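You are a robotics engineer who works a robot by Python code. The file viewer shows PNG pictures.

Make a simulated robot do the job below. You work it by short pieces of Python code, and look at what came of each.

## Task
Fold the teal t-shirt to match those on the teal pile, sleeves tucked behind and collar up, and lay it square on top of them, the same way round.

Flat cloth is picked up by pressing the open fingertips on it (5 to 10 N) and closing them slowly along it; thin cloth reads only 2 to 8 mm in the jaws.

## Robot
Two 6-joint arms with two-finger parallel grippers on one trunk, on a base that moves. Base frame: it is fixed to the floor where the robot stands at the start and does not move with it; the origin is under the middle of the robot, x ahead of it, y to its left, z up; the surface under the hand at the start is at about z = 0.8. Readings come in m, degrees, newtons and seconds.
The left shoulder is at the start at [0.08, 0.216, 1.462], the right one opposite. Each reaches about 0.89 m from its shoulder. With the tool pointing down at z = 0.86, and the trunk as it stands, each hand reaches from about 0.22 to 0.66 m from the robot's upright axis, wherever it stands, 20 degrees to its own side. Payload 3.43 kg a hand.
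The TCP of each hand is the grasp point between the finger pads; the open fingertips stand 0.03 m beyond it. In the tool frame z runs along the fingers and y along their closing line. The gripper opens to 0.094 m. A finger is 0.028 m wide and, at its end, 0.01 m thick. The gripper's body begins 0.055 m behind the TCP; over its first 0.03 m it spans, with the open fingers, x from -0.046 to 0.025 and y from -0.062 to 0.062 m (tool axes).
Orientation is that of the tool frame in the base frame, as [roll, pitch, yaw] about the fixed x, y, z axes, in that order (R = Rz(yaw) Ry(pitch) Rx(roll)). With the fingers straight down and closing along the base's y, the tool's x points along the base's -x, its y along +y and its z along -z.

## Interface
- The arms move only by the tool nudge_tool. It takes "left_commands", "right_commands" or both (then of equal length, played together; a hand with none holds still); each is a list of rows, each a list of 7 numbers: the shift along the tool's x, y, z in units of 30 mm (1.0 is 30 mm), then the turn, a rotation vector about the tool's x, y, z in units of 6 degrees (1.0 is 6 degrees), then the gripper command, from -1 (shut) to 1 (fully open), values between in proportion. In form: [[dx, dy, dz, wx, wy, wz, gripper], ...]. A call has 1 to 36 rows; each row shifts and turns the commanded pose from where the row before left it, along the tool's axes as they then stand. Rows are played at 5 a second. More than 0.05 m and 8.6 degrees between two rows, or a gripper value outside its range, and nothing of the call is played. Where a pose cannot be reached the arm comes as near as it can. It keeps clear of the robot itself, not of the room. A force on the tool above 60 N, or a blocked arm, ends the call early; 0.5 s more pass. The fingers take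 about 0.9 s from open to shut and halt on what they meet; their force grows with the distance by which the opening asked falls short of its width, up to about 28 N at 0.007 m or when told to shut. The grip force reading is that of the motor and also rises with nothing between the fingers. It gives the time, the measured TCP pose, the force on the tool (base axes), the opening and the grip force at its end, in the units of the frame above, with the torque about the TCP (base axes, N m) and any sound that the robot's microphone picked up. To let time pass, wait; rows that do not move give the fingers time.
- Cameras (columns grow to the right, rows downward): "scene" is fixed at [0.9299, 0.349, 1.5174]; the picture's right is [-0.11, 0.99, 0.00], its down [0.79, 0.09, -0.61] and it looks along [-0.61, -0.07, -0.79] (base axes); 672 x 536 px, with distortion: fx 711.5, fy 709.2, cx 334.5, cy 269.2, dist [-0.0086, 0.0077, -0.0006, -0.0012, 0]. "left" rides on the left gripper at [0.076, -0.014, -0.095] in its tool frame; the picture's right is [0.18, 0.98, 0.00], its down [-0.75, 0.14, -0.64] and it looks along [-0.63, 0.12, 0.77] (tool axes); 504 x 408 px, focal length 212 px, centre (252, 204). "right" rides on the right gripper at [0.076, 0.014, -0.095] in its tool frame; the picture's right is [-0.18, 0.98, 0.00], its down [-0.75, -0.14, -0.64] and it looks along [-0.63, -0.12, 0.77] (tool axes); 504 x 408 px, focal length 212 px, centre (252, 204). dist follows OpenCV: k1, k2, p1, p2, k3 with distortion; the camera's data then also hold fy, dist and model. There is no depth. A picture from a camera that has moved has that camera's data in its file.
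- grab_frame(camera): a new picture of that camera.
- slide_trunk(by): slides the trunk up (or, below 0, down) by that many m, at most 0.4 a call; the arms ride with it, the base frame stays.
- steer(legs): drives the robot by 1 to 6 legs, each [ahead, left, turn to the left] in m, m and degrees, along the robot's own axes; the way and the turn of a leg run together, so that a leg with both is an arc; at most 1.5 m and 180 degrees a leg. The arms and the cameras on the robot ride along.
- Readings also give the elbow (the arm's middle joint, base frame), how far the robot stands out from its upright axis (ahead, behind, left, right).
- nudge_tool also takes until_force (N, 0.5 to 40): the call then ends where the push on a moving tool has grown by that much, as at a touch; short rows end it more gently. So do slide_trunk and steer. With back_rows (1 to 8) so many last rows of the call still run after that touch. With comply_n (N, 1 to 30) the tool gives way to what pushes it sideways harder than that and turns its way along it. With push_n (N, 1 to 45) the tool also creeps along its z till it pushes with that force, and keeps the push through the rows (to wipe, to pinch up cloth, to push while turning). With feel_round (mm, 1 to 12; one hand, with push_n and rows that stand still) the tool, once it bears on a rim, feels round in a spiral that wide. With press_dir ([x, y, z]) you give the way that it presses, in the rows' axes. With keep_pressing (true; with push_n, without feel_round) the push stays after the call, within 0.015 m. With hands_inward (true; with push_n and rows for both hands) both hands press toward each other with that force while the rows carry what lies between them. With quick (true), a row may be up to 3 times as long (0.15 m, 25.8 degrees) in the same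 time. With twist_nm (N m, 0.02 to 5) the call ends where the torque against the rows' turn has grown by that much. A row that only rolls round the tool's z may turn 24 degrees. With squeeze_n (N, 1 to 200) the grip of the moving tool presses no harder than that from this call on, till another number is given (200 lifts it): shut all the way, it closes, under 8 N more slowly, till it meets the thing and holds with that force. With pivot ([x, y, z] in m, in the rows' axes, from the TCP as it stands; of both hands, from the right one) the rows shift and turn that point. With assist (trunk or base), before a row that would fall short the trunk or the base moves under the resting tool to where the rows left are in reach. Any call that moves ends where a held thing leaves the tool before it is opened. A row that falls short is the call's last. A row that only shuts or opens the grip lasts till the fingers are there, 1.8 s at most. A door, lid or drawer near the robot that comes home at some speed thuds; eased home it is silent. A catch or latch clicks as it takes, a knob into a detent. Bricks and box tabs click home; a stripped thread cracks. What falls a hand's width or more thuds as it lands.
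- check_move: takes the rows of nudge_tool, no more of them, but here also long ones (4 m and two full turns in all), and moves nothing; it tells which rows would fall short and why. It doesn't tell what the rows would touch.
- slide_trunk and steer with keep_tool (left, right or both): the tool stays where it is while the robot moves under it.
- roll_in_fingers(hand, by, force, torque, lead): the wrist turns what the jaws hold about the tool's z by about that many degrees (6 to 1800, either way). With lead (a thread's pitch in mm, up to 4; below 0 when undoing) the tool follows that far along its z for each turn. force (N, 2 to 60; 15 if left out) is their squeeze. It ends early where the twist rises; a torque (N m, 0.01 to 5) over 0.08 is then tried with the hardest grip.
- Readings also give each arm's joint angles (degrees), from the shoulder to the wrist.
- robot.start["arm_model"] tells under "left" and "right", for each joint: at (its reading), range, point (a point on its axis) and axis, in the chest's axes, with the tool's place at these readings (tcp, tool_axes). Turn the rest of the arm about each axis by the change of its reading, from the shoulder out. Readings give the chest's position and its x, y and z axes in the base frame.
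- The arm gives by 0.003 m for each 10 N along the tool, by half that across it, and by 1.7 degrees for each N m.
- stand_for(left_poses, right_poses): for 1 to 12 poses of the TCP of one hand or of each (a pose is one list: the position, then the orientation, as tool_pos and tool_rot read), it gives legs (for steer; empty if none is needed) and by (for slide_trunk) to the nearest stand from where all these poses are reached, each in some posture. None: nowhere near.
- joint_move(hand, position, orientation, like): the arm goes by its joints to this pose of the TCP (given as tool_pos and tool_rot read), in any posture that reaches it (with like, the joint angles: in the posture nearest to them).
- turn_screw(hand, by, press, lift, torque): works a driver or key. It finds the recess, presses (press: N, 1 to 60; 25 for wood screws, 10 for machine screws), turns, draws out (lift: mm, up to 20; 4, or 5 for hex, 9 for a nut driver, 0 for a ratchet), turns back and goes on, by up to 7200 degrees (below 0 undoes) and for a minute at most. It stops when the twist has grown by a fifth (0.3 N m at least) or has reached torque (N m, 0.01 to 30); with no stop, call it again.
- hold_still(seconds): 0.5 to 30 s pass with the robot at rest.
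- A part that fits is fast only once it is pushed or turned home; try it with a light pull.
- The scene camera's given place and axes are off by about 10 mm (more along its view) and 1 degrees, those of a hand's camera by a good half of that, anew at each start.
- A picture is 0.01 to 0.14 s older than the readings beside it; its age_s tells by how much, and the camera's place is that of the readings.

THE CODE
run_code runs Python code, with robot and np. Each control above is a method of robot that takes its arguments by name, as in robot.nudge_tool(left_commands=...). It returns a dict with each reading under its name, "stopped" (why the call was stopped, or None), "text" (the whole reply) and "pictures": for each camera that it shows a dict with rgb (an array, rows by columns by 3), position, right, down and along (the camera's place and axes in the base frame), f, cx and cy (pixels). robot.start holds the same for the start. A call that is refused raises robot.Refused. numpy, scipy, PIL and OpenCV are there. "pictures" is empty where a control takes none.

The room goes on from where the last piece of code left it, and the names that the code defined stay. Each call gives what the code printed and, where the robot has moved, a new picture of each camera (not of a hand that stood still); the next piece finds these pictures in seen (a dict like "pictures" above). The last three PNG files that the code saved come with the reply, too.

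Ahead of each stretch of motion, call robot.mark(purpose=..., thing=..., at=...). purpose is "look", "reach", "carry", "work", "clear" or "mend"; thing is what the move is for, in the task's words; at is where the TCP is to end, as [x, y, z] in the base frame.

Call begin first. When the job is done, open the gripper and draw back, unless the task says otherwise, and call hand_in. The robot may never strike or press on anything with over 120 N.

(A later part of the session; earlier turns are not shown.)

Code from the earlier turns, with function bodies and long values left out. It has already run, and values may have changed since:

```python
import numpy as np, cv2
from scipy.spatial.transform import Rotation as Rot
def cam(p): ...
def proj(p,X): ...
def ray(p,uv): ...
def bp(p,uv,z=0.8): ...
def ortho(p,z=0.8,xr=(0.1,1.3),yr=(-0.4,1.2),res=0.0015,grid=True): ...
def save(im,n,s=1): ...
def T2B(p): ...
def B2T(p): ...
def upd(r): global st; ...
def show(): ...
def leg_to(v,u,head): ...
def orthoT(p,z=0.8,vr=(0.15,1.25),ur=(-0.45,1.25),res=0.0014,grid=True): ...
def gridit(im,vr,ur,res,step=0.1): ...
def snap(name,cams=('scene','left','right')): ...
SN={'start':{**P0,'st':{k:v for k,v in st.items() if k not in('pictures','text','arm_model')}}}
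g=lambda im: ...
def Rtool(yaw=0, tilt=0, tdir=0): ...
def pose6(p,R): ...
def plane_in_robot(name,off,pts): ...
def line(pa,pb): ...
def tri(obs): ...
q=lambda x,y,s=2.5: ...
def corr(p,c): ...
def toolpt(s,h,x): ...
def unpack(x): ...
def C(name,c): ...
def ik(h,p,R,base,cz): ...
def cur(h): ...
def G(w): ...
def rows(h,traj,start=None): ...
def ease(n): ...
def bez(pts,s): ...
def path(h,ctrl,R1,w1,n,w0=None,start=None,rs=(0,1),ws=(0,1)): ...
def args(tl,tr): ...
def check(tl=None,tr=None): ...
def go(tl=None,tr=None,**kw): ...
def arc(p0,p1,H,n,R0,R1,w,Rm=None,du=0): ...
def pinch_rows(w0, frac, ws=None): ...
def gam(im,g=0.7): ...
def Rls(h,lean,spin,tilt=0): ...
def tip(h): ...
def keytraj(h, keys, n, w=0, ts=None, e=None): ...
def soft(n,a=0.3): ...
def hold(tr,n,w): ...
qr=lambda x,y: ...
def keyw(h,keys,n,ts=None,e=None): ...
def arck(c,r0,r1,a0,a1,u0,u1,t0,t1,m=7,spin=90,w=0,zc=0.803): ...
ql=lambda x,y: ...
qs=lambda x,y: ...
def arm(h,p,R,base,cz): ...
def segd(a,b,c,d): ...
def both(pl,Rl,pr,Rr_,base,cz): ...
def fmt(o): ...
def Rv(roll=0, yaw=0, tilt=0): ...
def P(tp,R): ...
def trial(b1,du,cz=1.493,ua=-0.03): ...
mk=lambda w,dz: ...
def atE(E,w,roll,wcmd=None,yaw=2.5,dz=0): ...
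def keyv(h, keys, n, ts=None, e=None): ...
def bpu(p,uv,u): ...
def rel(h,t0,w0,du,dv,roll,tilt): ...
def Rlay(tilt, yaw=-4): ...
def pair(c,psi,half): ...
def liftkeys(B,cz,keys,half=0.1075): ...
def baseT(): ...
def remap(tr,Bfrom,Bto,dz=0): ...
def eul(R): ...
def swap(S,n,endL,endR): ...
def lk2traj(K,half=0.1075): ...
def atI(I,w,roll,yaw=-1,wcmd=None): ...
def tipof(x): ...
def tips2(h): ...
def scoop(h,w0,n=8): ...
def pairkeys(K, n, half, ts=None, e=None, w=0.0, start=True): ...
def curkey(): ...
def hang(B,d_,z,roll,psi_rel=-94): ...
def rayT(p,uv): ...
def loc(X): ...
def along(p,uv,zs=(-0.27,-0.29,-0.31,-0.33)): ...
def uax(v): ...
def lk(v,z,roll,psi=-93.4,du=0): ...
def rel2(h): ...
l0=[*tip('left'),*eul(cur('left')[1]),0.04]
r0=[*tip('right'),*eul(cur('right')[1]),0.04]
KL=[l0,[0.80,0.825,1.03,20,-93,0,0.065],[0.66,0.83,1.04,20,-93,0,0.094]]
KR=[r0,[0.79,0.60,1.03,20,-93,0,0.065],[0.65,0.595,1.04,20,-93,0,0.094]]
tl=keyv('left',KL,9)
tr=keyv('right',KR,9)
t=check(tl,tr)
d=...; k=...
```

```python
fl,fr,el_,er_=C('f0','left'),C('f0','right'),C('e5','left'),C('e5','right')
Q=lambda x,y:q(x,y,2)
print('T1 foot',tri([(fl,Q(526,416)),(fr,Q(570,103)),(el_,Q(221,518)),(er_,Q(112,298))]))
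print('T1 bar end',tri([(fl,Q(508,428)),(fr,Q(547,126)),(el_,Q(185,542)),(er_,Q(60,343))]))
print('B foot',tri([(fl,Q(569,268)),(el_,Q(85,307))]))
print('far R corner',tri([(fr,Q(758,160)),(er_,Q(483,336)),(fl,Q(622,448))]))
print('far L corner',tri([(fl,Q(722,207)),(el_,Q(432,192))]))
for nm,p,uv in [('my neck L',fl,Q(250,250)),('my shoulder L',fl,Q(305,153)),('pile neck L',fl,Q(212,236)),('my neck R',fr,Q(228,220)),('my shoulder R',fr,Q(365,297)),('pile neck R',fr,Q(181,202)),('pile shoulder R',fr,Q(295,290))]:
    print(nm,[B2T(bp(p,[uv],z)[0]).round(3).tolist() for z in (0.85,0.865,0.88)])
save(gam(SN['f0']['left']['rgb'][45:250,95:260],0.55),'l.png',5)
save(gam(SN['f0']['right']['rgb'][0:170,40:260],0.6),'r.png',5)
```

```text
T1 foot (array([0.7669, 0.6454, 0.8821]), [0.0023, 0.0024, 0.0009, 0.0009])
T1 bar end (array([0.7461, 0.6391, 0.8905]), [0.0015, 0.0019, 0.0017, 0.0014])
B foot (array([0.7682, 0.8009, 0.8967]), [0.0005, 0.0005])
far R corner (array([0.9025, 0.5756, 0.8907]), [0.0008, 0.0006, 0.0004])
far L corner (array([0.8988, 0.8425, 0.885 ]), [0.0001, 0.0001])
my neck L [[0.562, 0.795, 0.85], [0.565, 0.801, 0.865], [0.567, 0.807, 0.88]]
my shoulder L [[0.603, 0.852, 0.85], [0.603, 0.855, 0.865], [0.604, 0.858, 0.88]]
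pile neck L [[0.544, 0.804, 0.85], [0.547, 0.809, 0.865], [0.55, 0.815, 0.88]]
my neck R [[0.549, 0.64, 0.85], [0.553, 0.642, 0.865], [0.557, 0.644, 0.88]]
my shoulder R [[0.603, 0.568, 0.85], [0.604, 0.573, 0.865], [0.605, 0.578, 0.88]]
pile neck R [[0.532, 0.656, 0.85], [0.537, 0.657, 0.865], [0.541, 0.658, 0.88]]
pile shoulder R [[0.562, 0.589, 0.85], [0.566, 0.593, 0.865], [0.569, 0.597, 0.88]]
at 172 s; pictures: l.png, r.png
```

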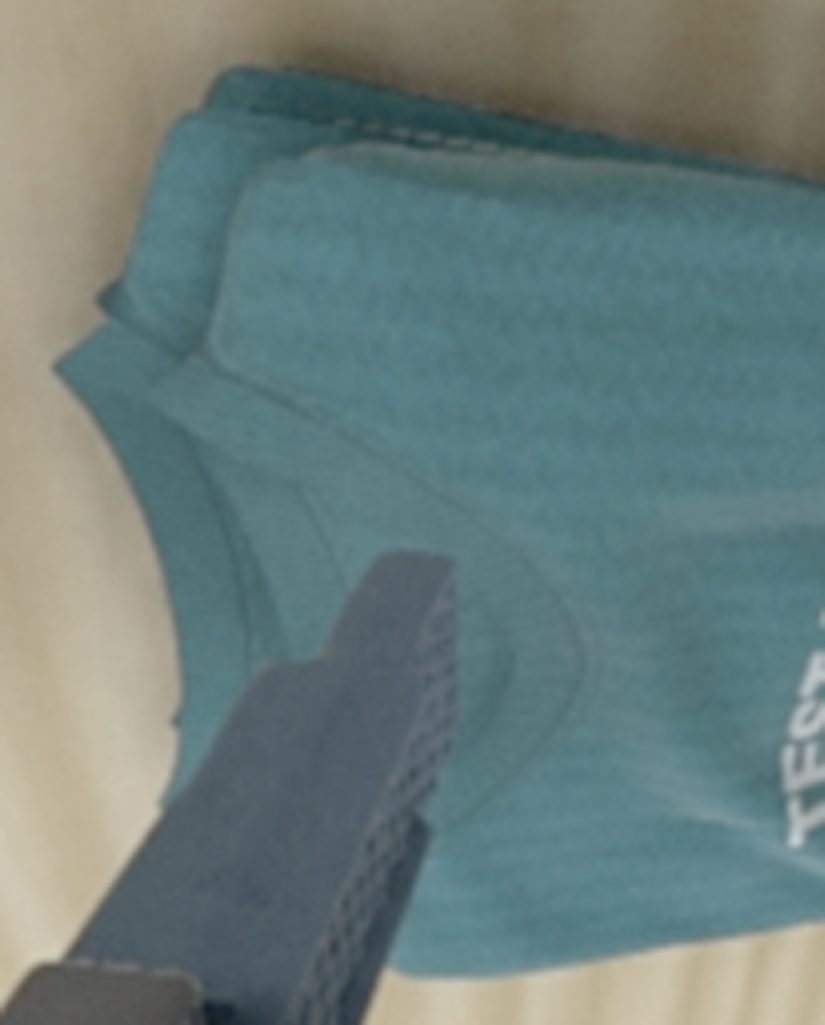

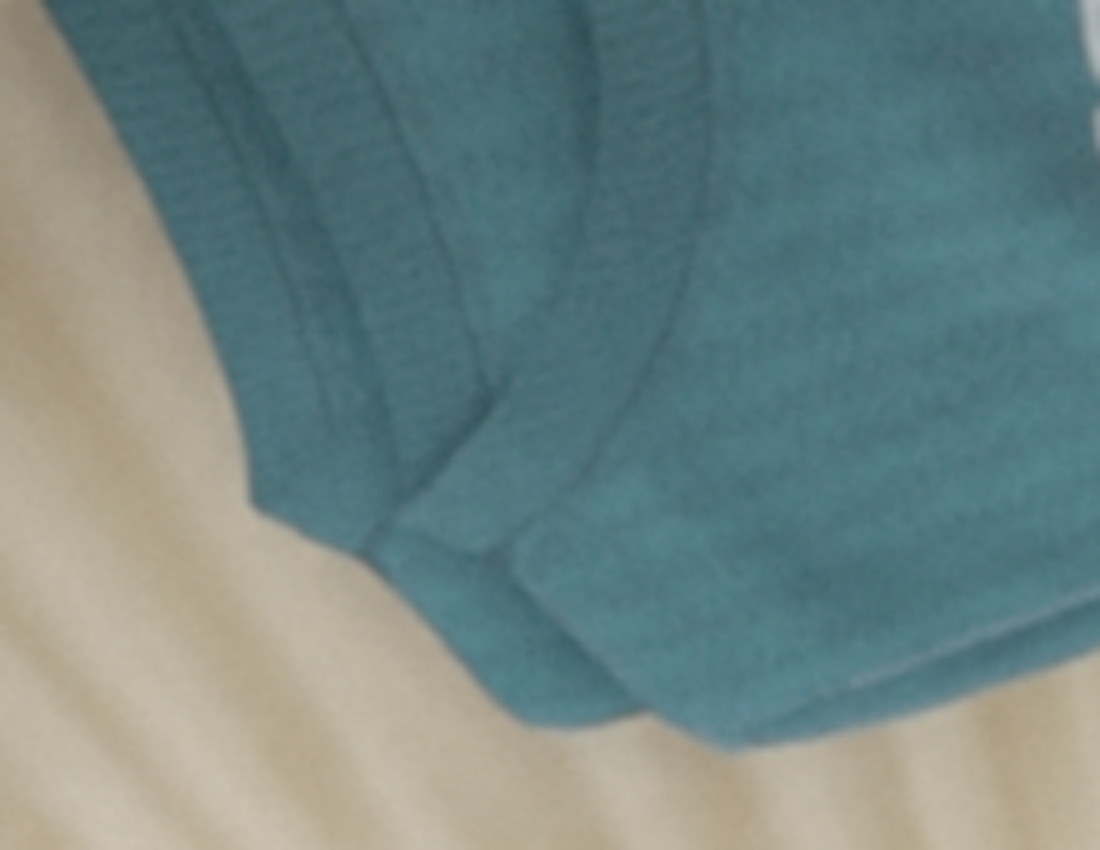

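```python
robot.mark(purpose='mend',thing='square the teal t-shirt on the teal pile',at=[float(x) for x in T2B([0.627,0.618,0.905])])
l0=[*tip('left'),*eul(cur('left')[1]),0.094]; r0=[*tip('right'),*eul(cur('right')[1]),0.094]
KL=[l0,[0.662,0.818,0.95,6,-93,0,0.055],[0.662,0.815,0.889,0,-93,0,0.04]]
KR=[r0,[0.657,0.607,0.95,6,-93,0,0.055],[0.658,0.612,0.889,0,-93,0,0.04]]
tl=keyv('left',KL,8,ts=[0,0.55,1]); tr=keyv('right',KR,8,ts=[0,0.55,1])
t=check(tl,tr)
if 'every row' in t:
    r=go(tl,tr); show()
    d=snap('g0')
    rw=[[0,0,0.004/0.03,0,0,0,G(0.04)]]*2+[[0,0,0,0,0,0,G(0.04)]]*4
    r=upd(robot.nudge_tool(left_commands=rw,right_commands=rw,push_n=4)); show()
    print(tip('left'),tip('right'))
    d=snap('g1')
    save(gam(d['left']['rgb']),'l.png',2)
    save(gam(d['right']['rgb']),'r.png',2)
```

```text
left_commands 8 max step 0.023 m 3.5 deg
right_commands 8 max step 0.023 m 3.5 deg
every row is in reach
left T [0.6607 0.8154 0.9194] z [-0. -0. -1.] y [ 1.   -0.05 -0.  ] F [-0.7, 1.4, -0.5] w 0.0387 gf 0.3 q [-16.3, 7.1, 0.0, 92.7, 0.1, -99.9, -76.4] elb [0.354 0.906 1.107]
right T [0.6566 0.6111 0.9185] z [-0.01  0.   -1.  ] y [ 1.   -0.05 -0.01] F [-0.7, -1.2, -0.5] w 0.0418 gf 0.1 q [-16.6, 6.8, 0.0, 93.0, 0.1, -100.0, 109.3] elb [0.351 0.52  1.107]
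base T [0.1979 0.712 ] 23.5 chest [0.1961 0.7143 1.4621] [-0.794, 0.046] out [0.51, 0.41, 0.34, 0.36] t 174.3
left T [0.6612 0.815  0.9068] z [-0. -0. -1.] y [ 1.   -0.05 -0.  ] F [-0.8, -0.2, 2.2] w 0.0387 gf 0.0 q [-16.3, 7.1, 0.0, 90.4, 0.1, -97.6, -76.3] elb [0.354 0.906 1.107]
right T [0.6563 0.6112 0.9051] z [-0.01  0.   -1.  ] y [ 1.   -0.05 -0.01] F [-1.0, -0.8, 0.5] w 0.0387 gf 0.1 q [-16.7, 6.7, 0.0, 90.7, 0.1, -97.6, 109.3] elb [0.351 0.52  1.107]
base T [0.1979 0.712 ] 23.5 chest [0.1962 0.7142 1.4621] [-0.794, 0.046] out [0.51, 0.41, 0.34, 0.36] t 175.9
[0.6611 0.815  0.8768] [0.6561 0.6112 0.8751]
at 176 s; pictures: scene, right, left, l.png, r.png
```

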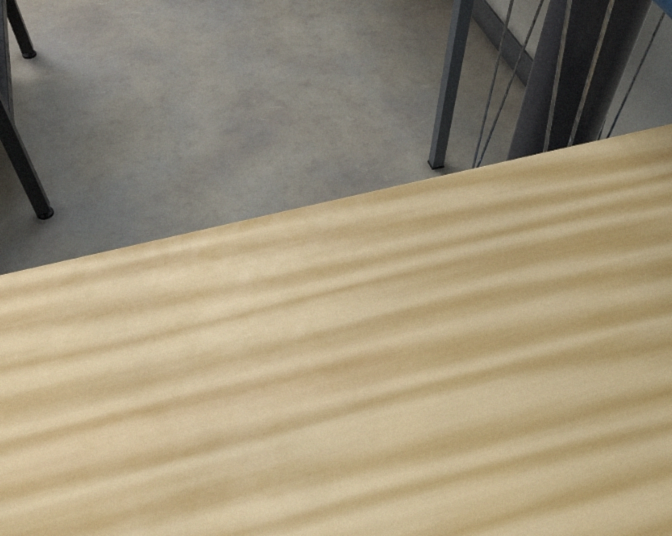

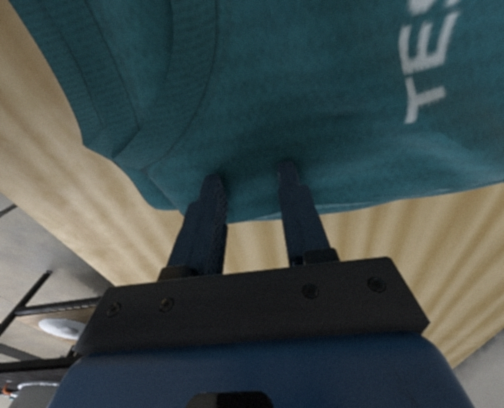

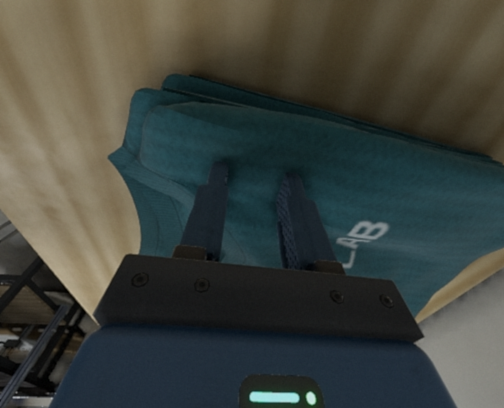

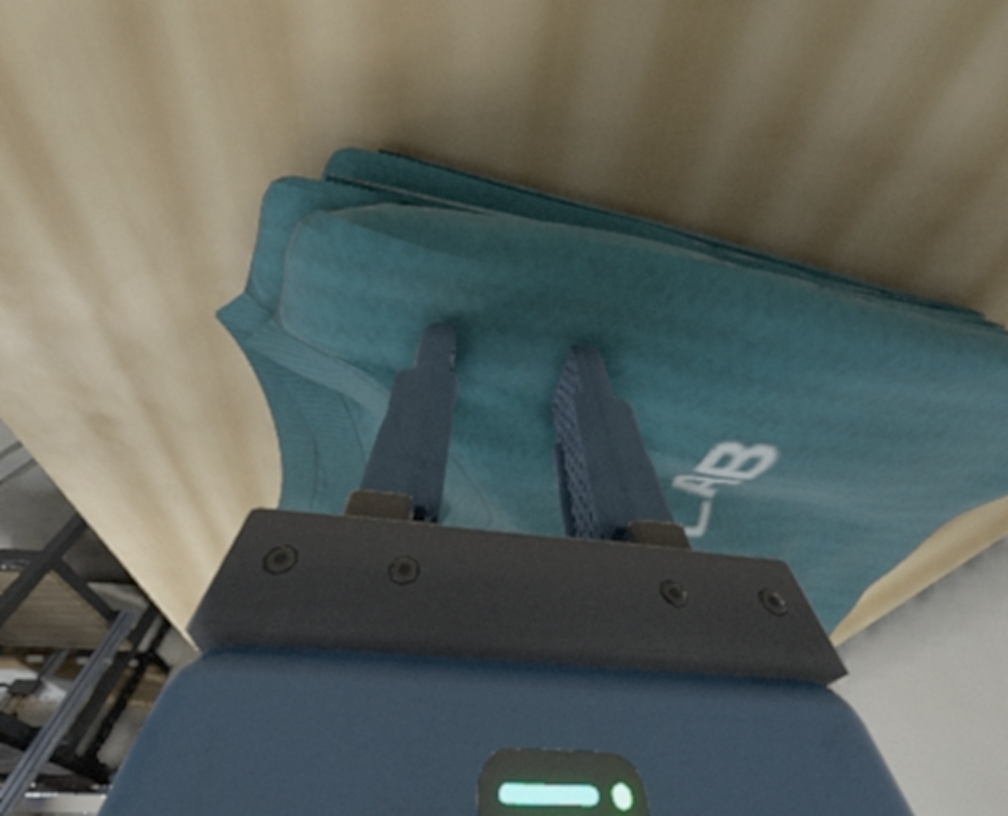

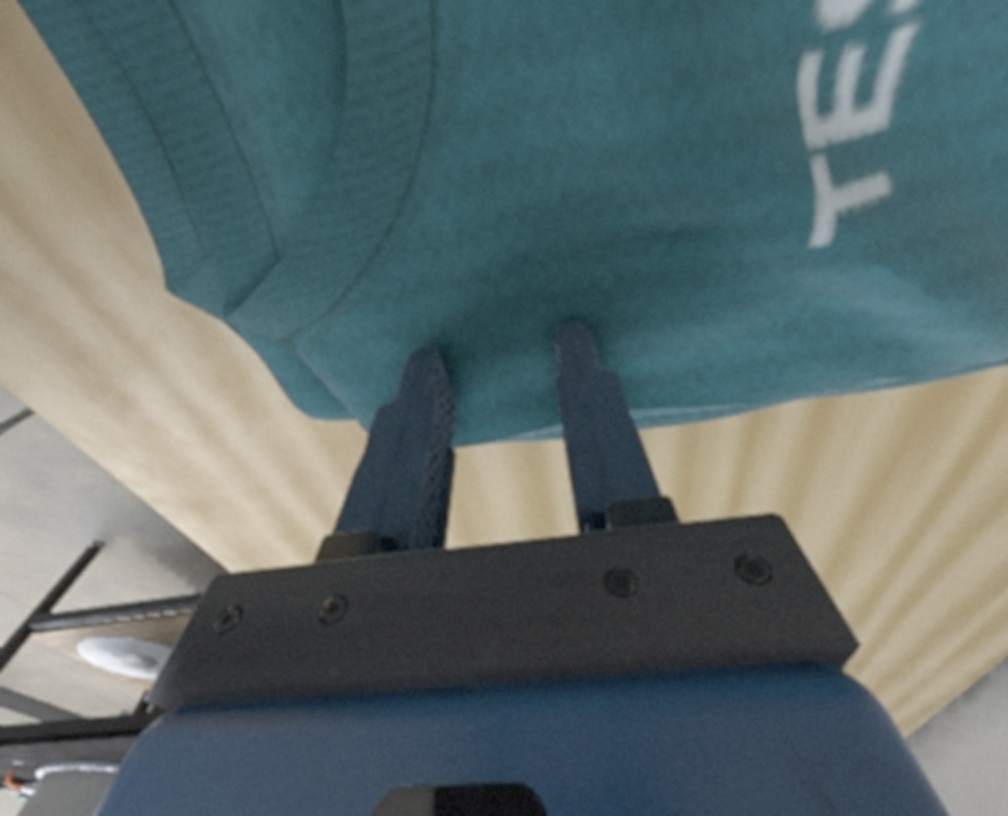

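```python
gl,gr=C('g1','left'),C('g1','right')
f5=lambda x,y:((x+.5)/5-.5+95,(y+.5)/5-.5+45)
r5=lambda x,y:((x+.5)/5-.5+40,(y+.5)/5-.5)
print('pile neck L',tri([(fl,f5(53,368)),(gl,Q(216,314))]))
print('pile shoulder L',tri([(fl,f5(178,120)),(gl,Q(273,182))]))
print('my shoulder L',tri([(fl,f5(255,178)),(gl,Q(300,219))]))
print('my collar seam L',tri([(fl,f5(208,356)),(gl,Q(279,320))]))
print('pile neck R',tri([(fr,r5(251,502)),(gr,Q(165,289))]))
print('pile shoulder R',tri([(fr,r5(530,724)),(gr,Q(306,413))]))
print('my collar seam R',tri([(fr,r5(508,552)),(gr,Q(292,342))]))
k=dict(z=0.868,vr=(0.5,0.75),ur=(0.53,0.92),res=0.0005)
save(np.hstack([gam(orthoT(C('g1',c),**k),0.6) for c in ('left','right')]),'o1.png')
```

```text
pile neck L (array([0.541 , 0.7998, 0.8403]), [0.0004, 0.0004])
pile shoulder L (array([0.5821, 0.8591, 0.8549]), [0.0002, 0.0002])
my shoulder L (array([0.5959, 0.8536, 0.8723]), [0.0013, 0.0013])
my collar seam L (array([0.578 , 0.812 , 0.8616]), [0.0016, 0.0016])
pile neck R (array([0.5298, 0.6561, 0.8422]), [0.0002, 0.0002])
pile shoulder R (array([0.5607, 0.5925, 0.8538]), [0.0016, 0.0016])
my collar seam R (array([0.5796, 0.6323, 0.8622]), [0.0, 0.0])
at 176 s; pictures: o1.png
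```

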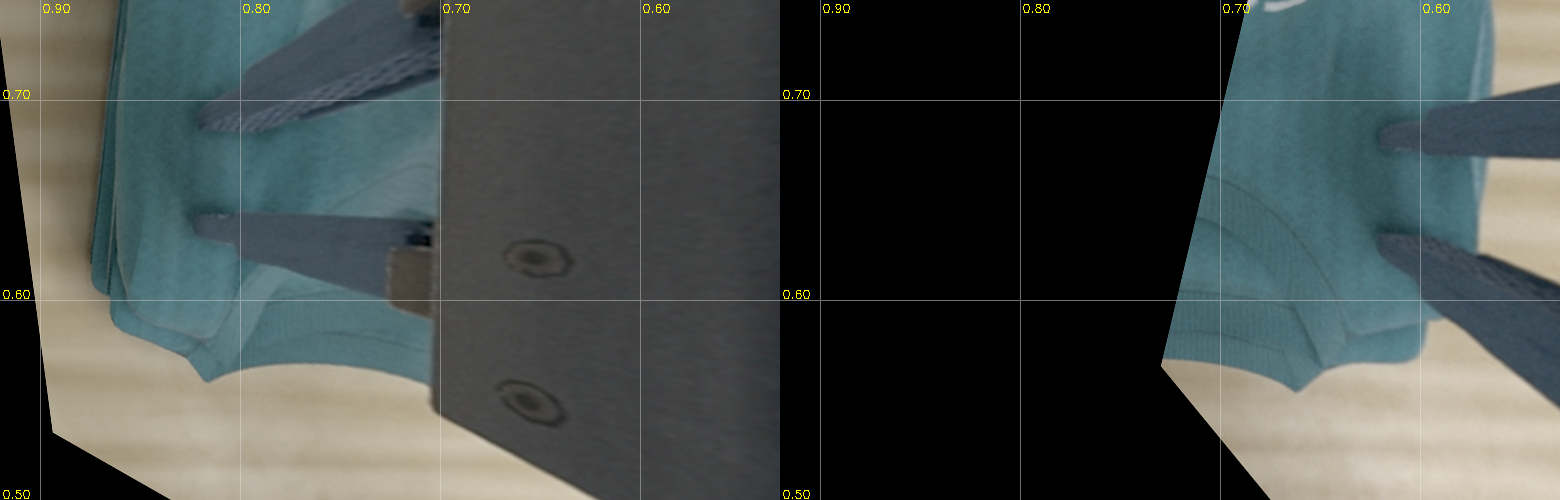

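```python
def dragrows(h,dv,du,dz,n=7,dyaw=-3):
    p,R=cur(h); out=[(p+[0,0,dz],R,0.04)]
    for s in ease(n):
        out.append((p+[dv*s,du*s,dz],Rot.from_euler('z',dyaw*s,degrees=True).as_matrix()@R,0.04))
    return out
tl=dragrows('left',-0.022,0.007,-0.0003); tr=dragrows('right',-0.032,0.007,-0.0009)
t=check(tl,tr)
if 'every row' in t:
    r=go(tl,tr); show()
    print(tip('left'),tip('right'))
    d=snap('g2')
    save(gam(d['left']['rgb']),'l.png',2)
    save(gam(d['right']['rgb']),'r.png',2)
    k=dict(z=0.868,vr=(0.5,0.95),ur=(0.53,0.92),res=0.0006)
    save(np.hstack([gam(orthoT(C('g2',c),**k),0.6) for c in ('left','right')]),'o1.png')
```

```text
left_commands 8 max step 0.004 m 0.6 deg
right_commands 8 max step 0.006 m 0.6 deg
every row is in reach
left T [0.6389 0.8222 0.9064] z [-0. -0. -1.] y [ 0.99 -0.1   0.  ] F [0.3, 1.2, 0.6] w 0.039 gf 0.1 q [-16.2, 3.3, 0.0, 95.0, 0.1, -98.3, -79.5] elb [0.332 0.913 1.103]
right T [0.6253 0.6184 0.9041] z [-0.  0. -1.] y [ 0.99 -0.1  -0.  ] F [-0.2, -1.5, -0.1] w 0.0387 gf 0.0 q [-19.2, 2.2, 0.0, 95.9, 0.0, -98.2, 114.9] elb [0.323 0.515 1.102]
base T [0.1979 0.712 ] 23.5 chest [0.1963 0.7141 1.4621] [-0.794, 0.046] out [0.49, 0.41, 0.34, 0.36] t 177.8
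[0.6389 0.8221 0.8764] [0.6252 0.6184 0.8741]
at 178 s; pictures: scene, right, left, l.png, r.png, o1.png
```

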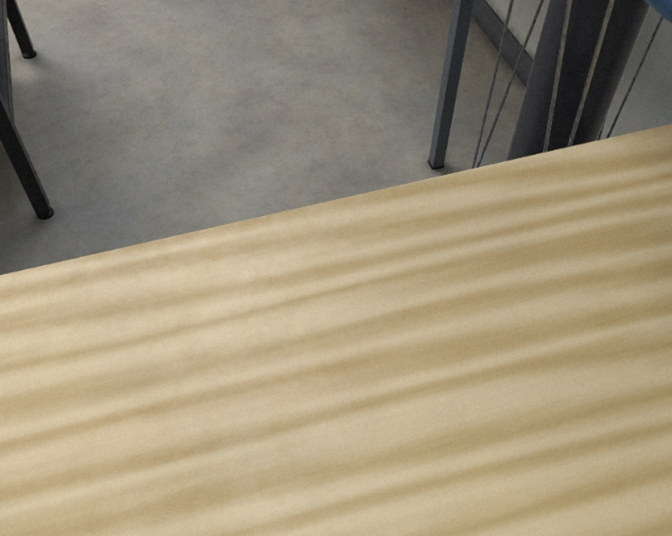

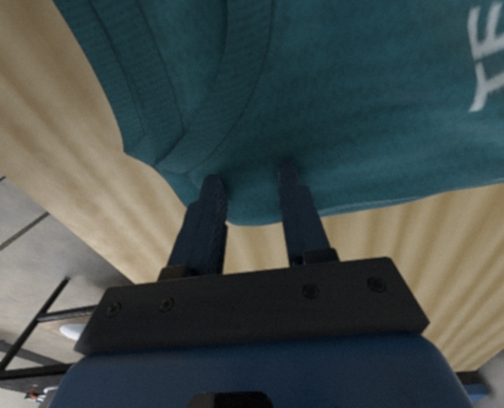

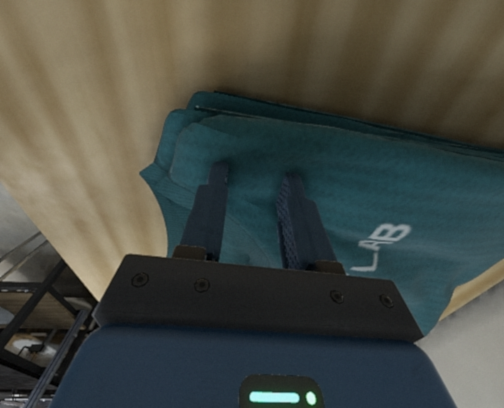

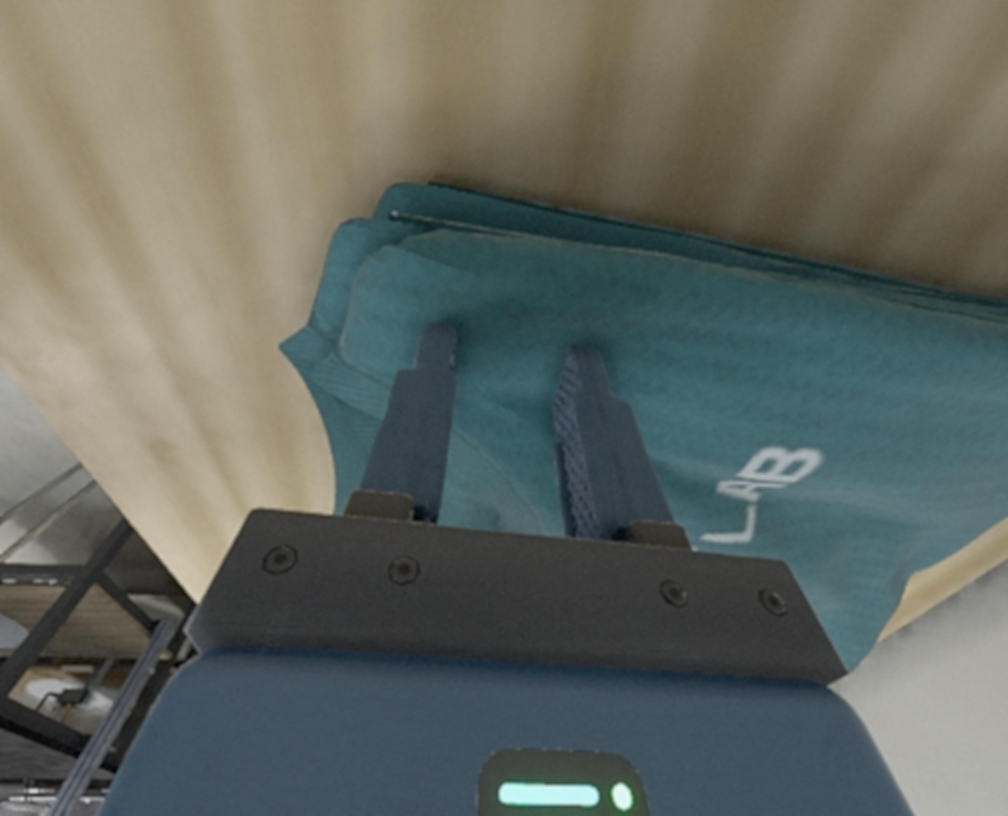

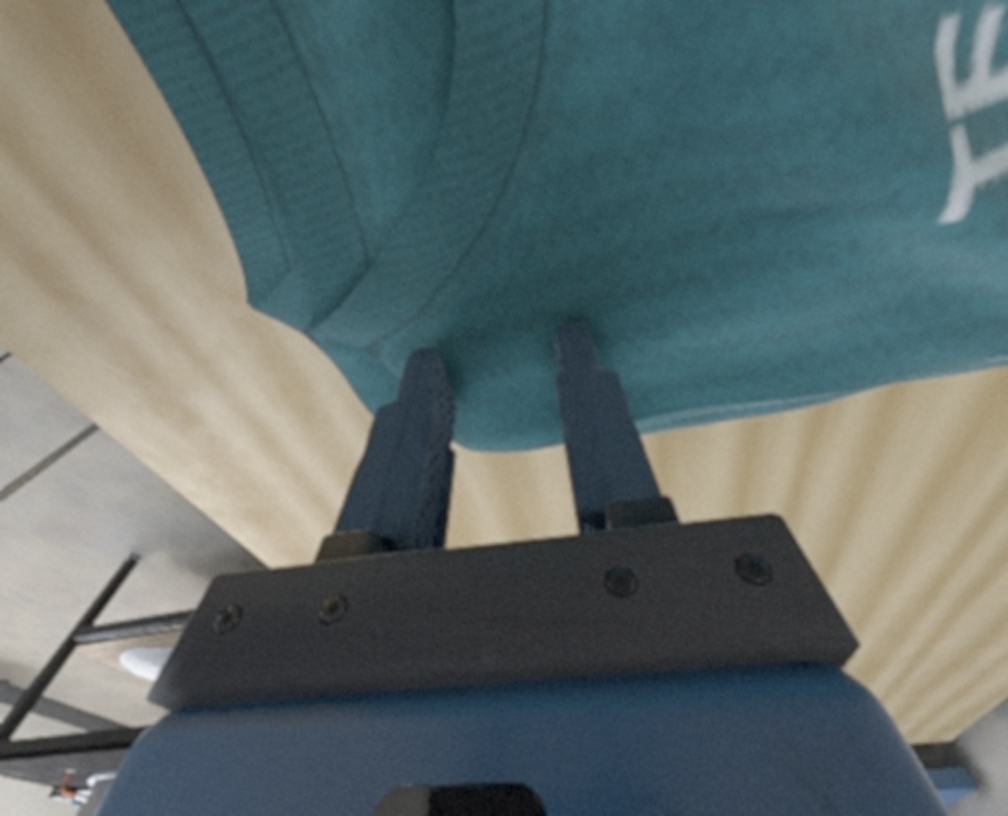

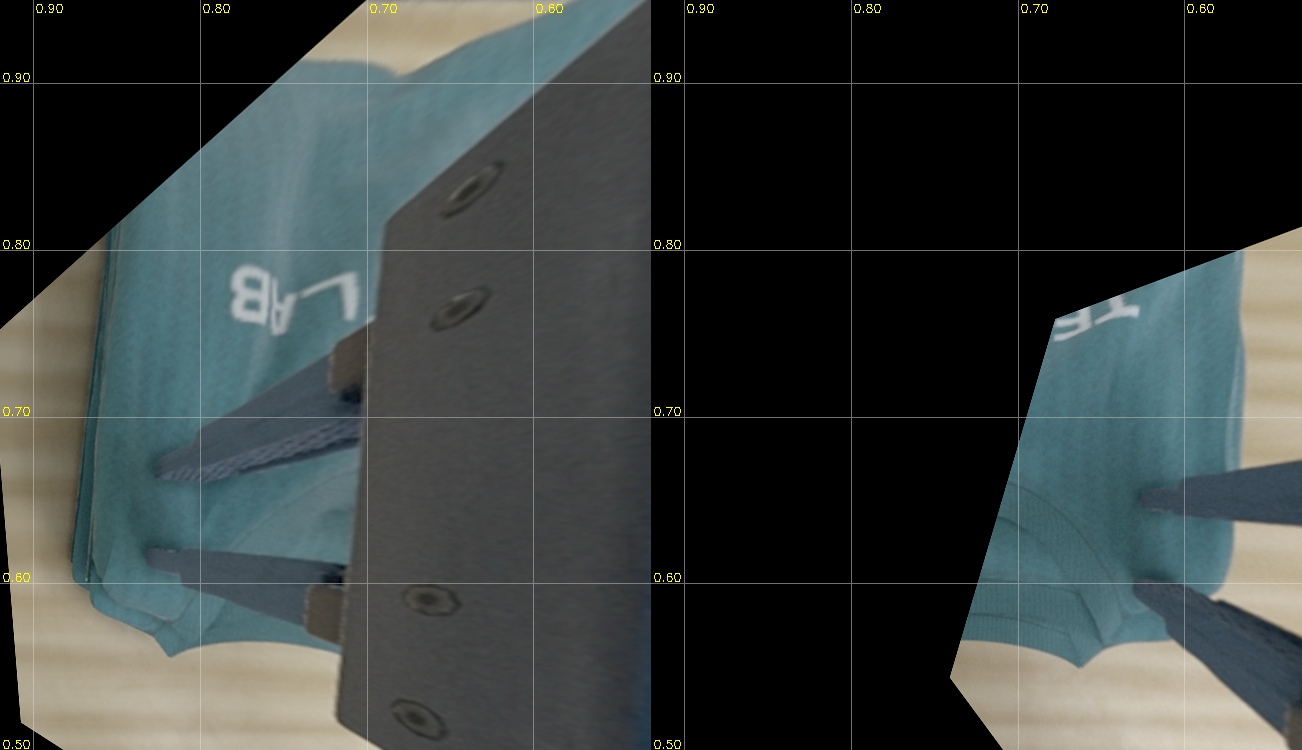

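```python
def dragrows2(h,dv,du,n,pre,dyaw):
    p,R=cur(h); out=[(p,R,0.04)]*pre
    for s in ease(n):
        out.append((p+[dv*s,du*s,0],Rot.from_euler('z',dyaw*s,degrees=True).as_matrix()@R,0.04))
    return out
tl=dragrows2('left',-0.010,0.003,4,5,0); tr=dragrows2('right',-0.016,0.003,4,5,0)
r=go(tl,tr,push_n=6); show()
print(tip('left'),tip('right'))
d=snap('g3')
save(gam(d['left']['rgb']),'l.png',2)
save(gam(d['right']['rgb']),'r.png',2)
k=dict(z=0.868,vr=(0.5,0.95),ur=(0.53,0.92),res=0.0006)
save(np.hstack([gam(orthoT(C('g3',c),**k),0.6) for c in ('left','right')]),'o1.png')
```

```text
left T [0.6312 0.8244 0.9004] z [ 0.01 -0.   -1.  ] y [ 0.99 -0.1   0.01] F [2.8, 1.5, 4.2] w 0.0393 gf 0.8 q [-16.2, 1.8, 0.0, 95.7, 0.2, -97.0, -79.4] elb [0.323 0.916 1.101]
right T [0.611  0.6217 0.8969] z [ 0.01 -0.   -1.  ] y [ 0.99 -0.1   0.01] F [1.5, 0.2, 4.9] w 0.0393 gf 1.4 q [-20.6, -0.1, 0.0, 97.2, -0.2, -96.7, 116.2] elb [0.309 0.51  1.1  ]
base T [0.198  0.7119] 23.5 chest [0.1963 0.714  1.4621] [-0.794, 0.046] out [0.48, 0.41, 0.34, 0.36] t 180.0
[0.6314 0.8242 0.8704] [0.6112 0.6217 0.8669]
at 180 s; pictures: scene, right, left, l.png, r.png, o1.png
```

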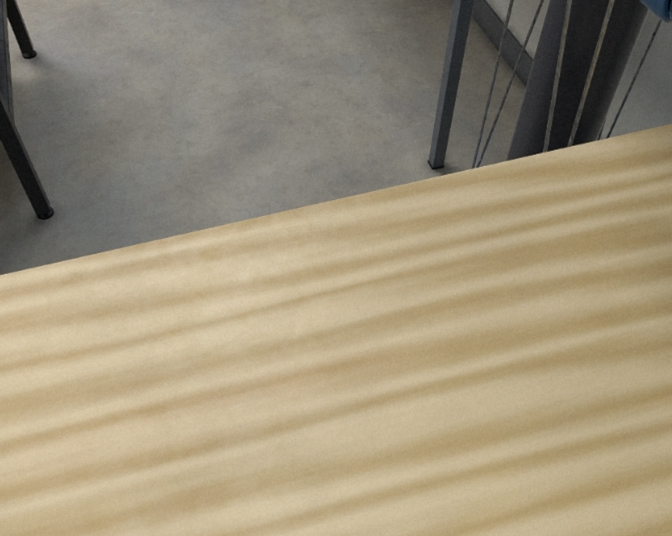

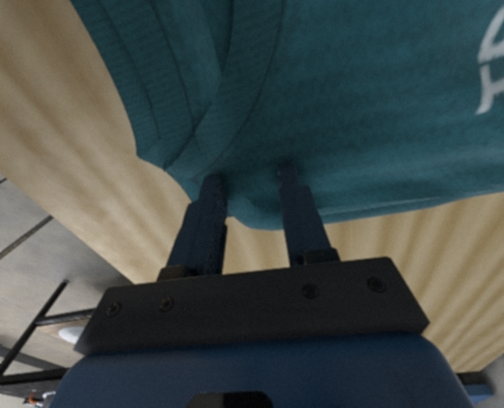

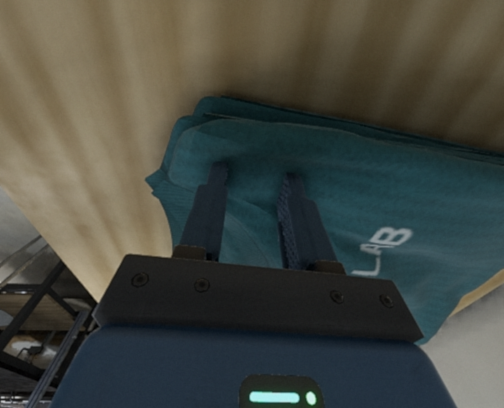

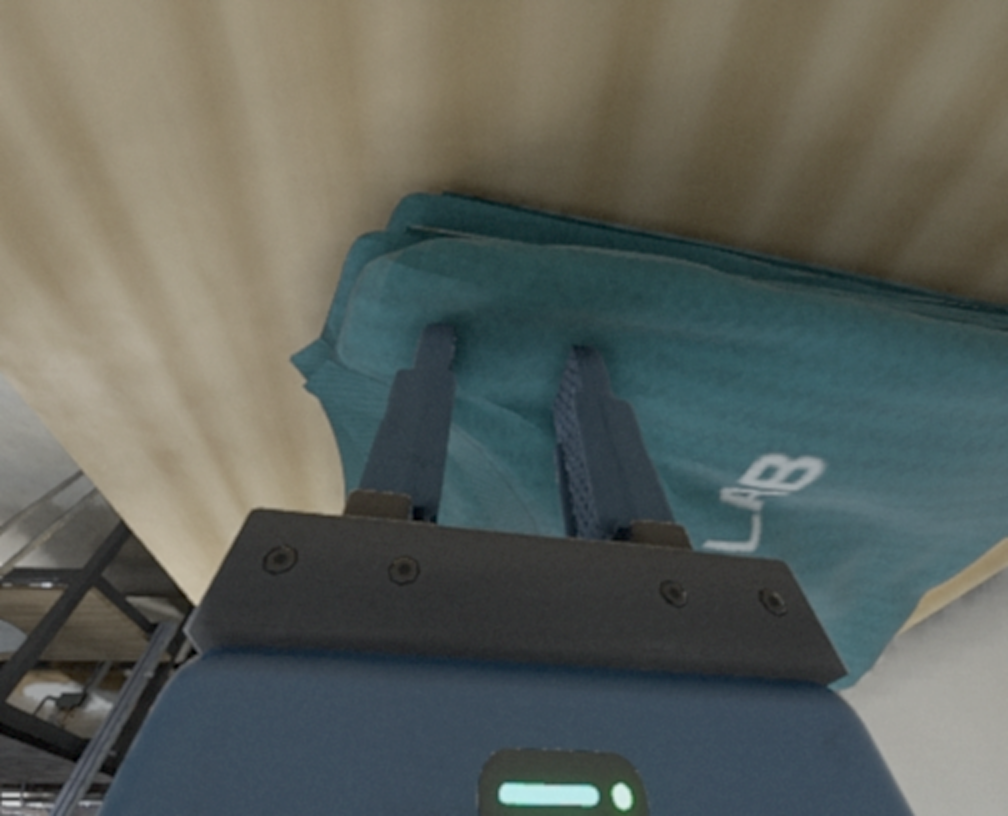

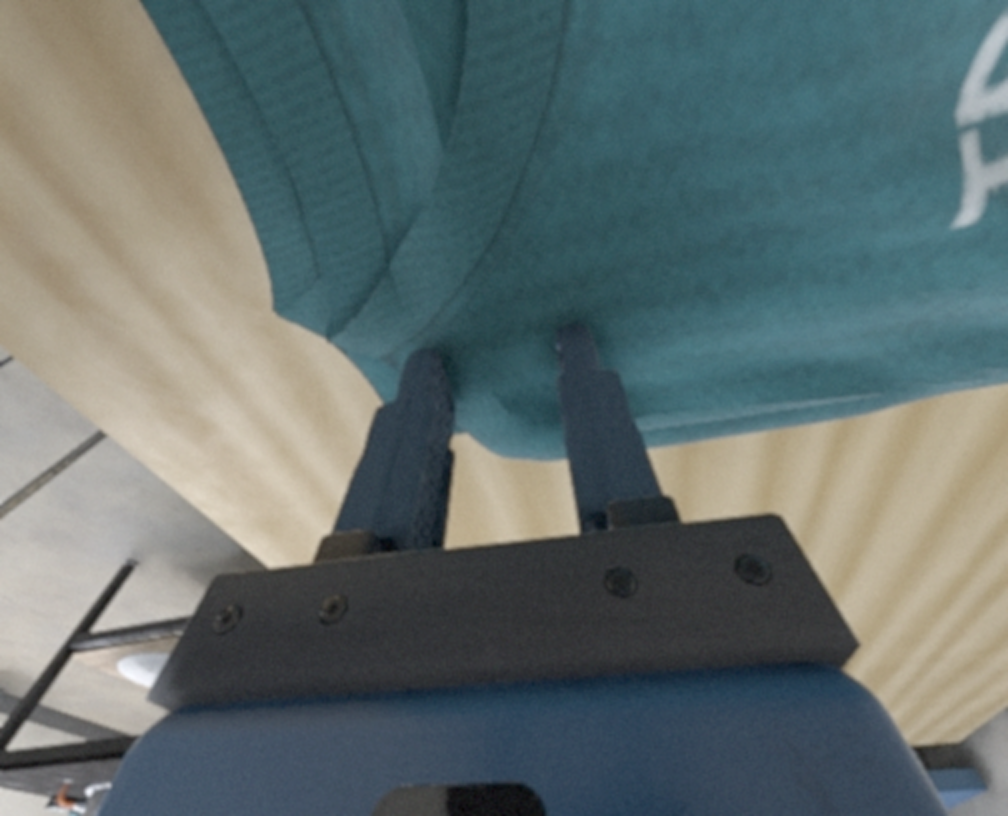

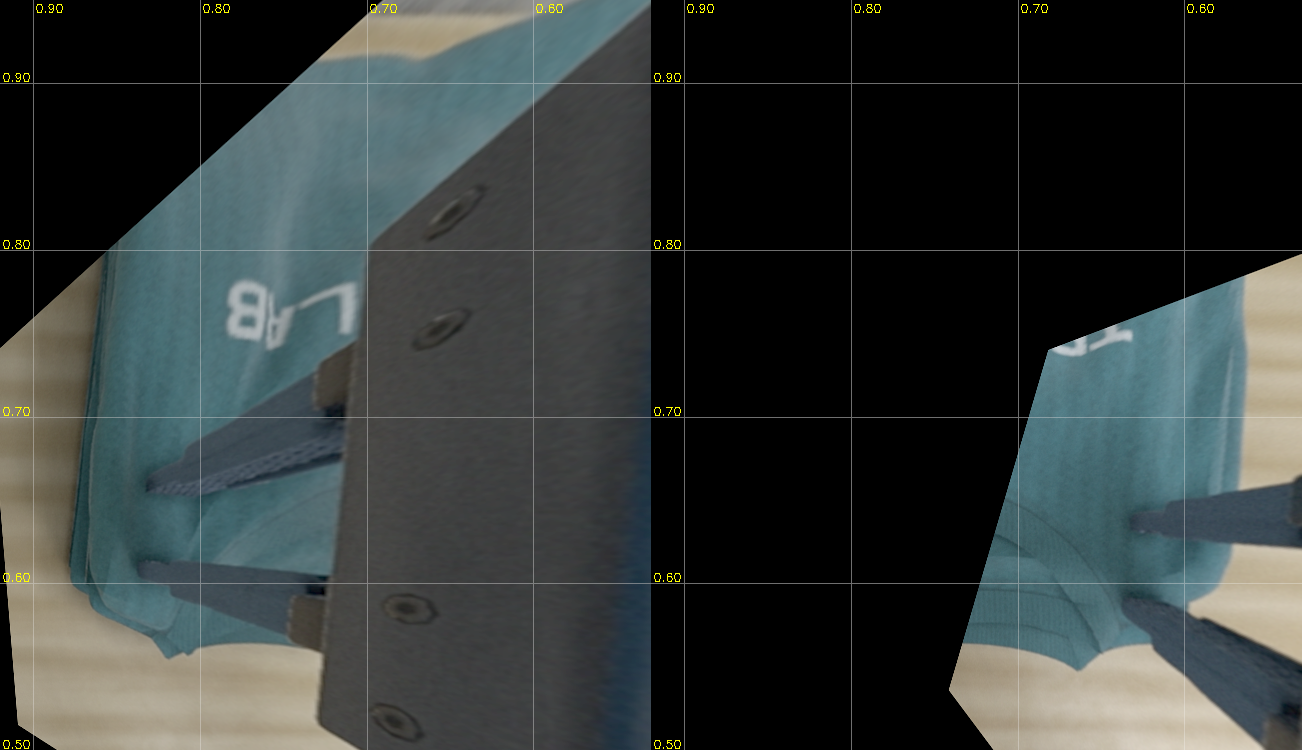

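```python
k=dict(z=0.866,vr=(0.53,0.70),ur=(0.55,0.74),res=0.0003)
def cs(im):
    g=cv2.cvtColor(im,cv2.COLOR_RGB2GRAY).astype(float); return np.clip((g-35)*3.2,0,255).astype(np.uint8)
save(np.hstack([cs(orthoT(C(n,'right'),**k)) for n in ('g1','g2','g3')]),'o1.png')
k=dict(z=0.866,vr=(0.53,0.70),ur=(0.71,0.90),res=0.0003)
save(np.hstack([cs(orthoT(C(n,'left'),**k)) for n in ('g1','g2','g3')]),'o2.png')
```

```text
at 180 s; pictures: o1.png, o2.png
```

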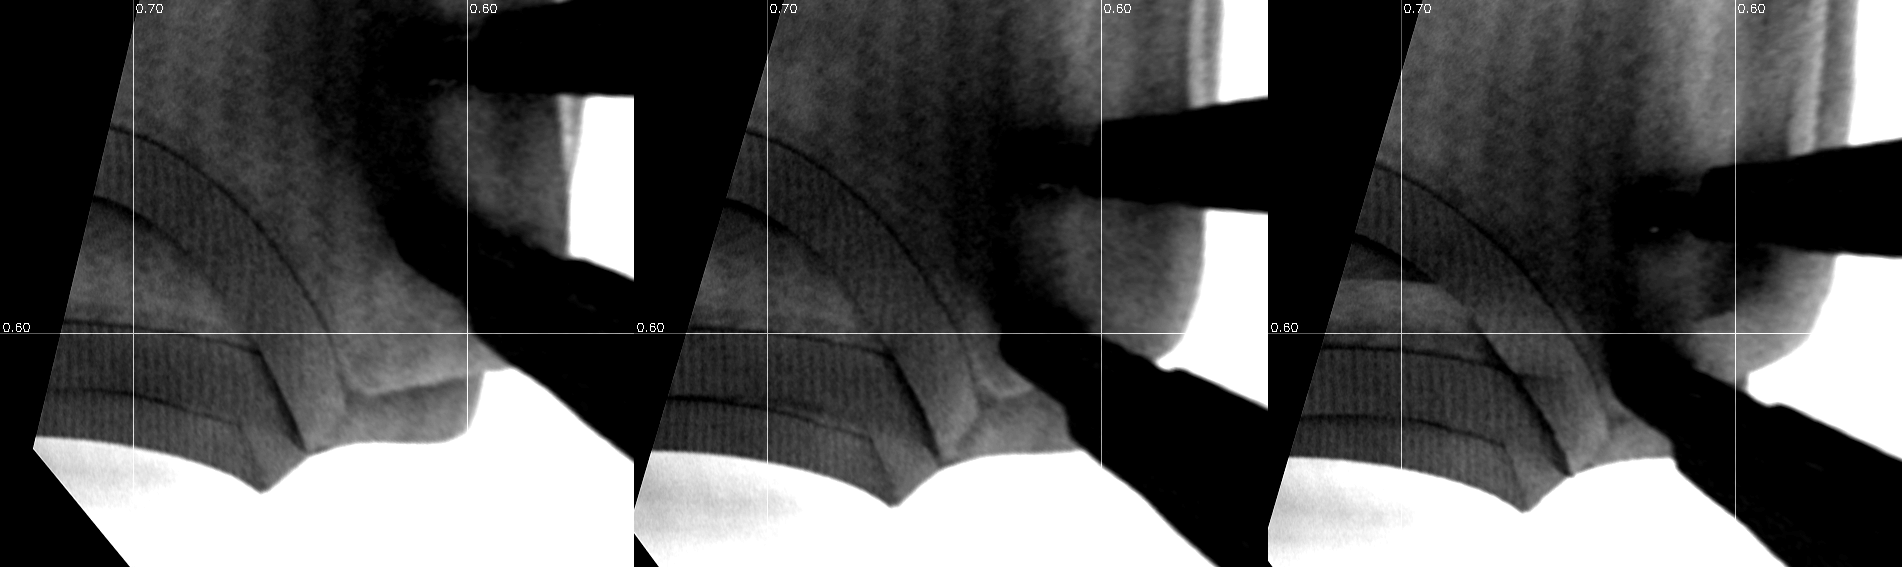

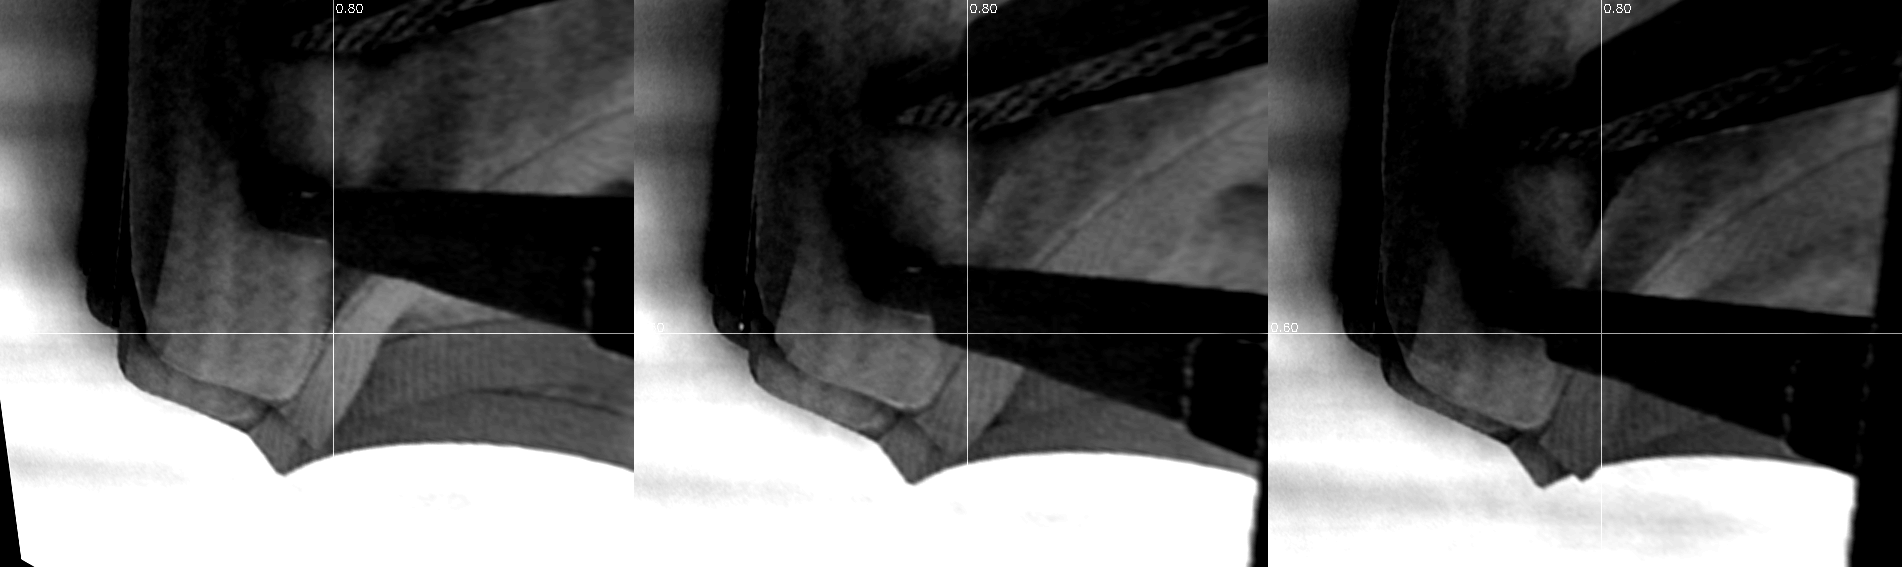

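```python
tl=dragrows2('left',-0.009,0.003,5,1,0); tr=dragrows2('right',-0.018,0.003,5,1,0)
r=go(tl,tr,push_n=6); show()
print(tip('left'),tip('right'))
d=snap('g4')
save(gam(d['left']['rgb']),'l.png',2)
save(gam(d['right']['rgb']),'r.png',2)
k=dict(z=0.866,vr=(0.5,0.95),ur=(0.53,0.92),res=0.0006)
save(np.hstack([gam(orthoT(C('g4',c),**k),0.6) for c in ('left','right')]),'o1.png')
```

```text
left T [0.6219 0.827  0.8996] z [ 0.01 -0.01 -1.  ] y [ 0.99 -0.1   0.01] F [4.9, 1.7, 5.7] w 0.0395 gf 1.7 q [-16.2, 0.1, 0.0, 97.4, 0.2, -96.8, -79.4] elb [0.313 0.919 1.1  ]
right T [0.5925 0.625  0.8961] z [ 0.01 -0.   -1.  ] y [ 0.99 -0.1   0.01] F [3.9, -1.0, 5.0] w 0.0393 gf 2.0 q [-22.2, -2.6, 0.0, 99.8, -0.3, -96.6, 117.8] elb [0.294 0.506 1.099]
base T [0.1979 0.712 ] 23.5 chest [0.196  0.7139 1.4621] [-0.794, 0.046] out [0.48, 0.41, 0.34, 0.36] t 185.7
[0.6222 0.8268 0.8696] [0.5928 0.625  0.8661]
at 186 s; pictures: scene, right, left, l.png, r.png, o1.png
```

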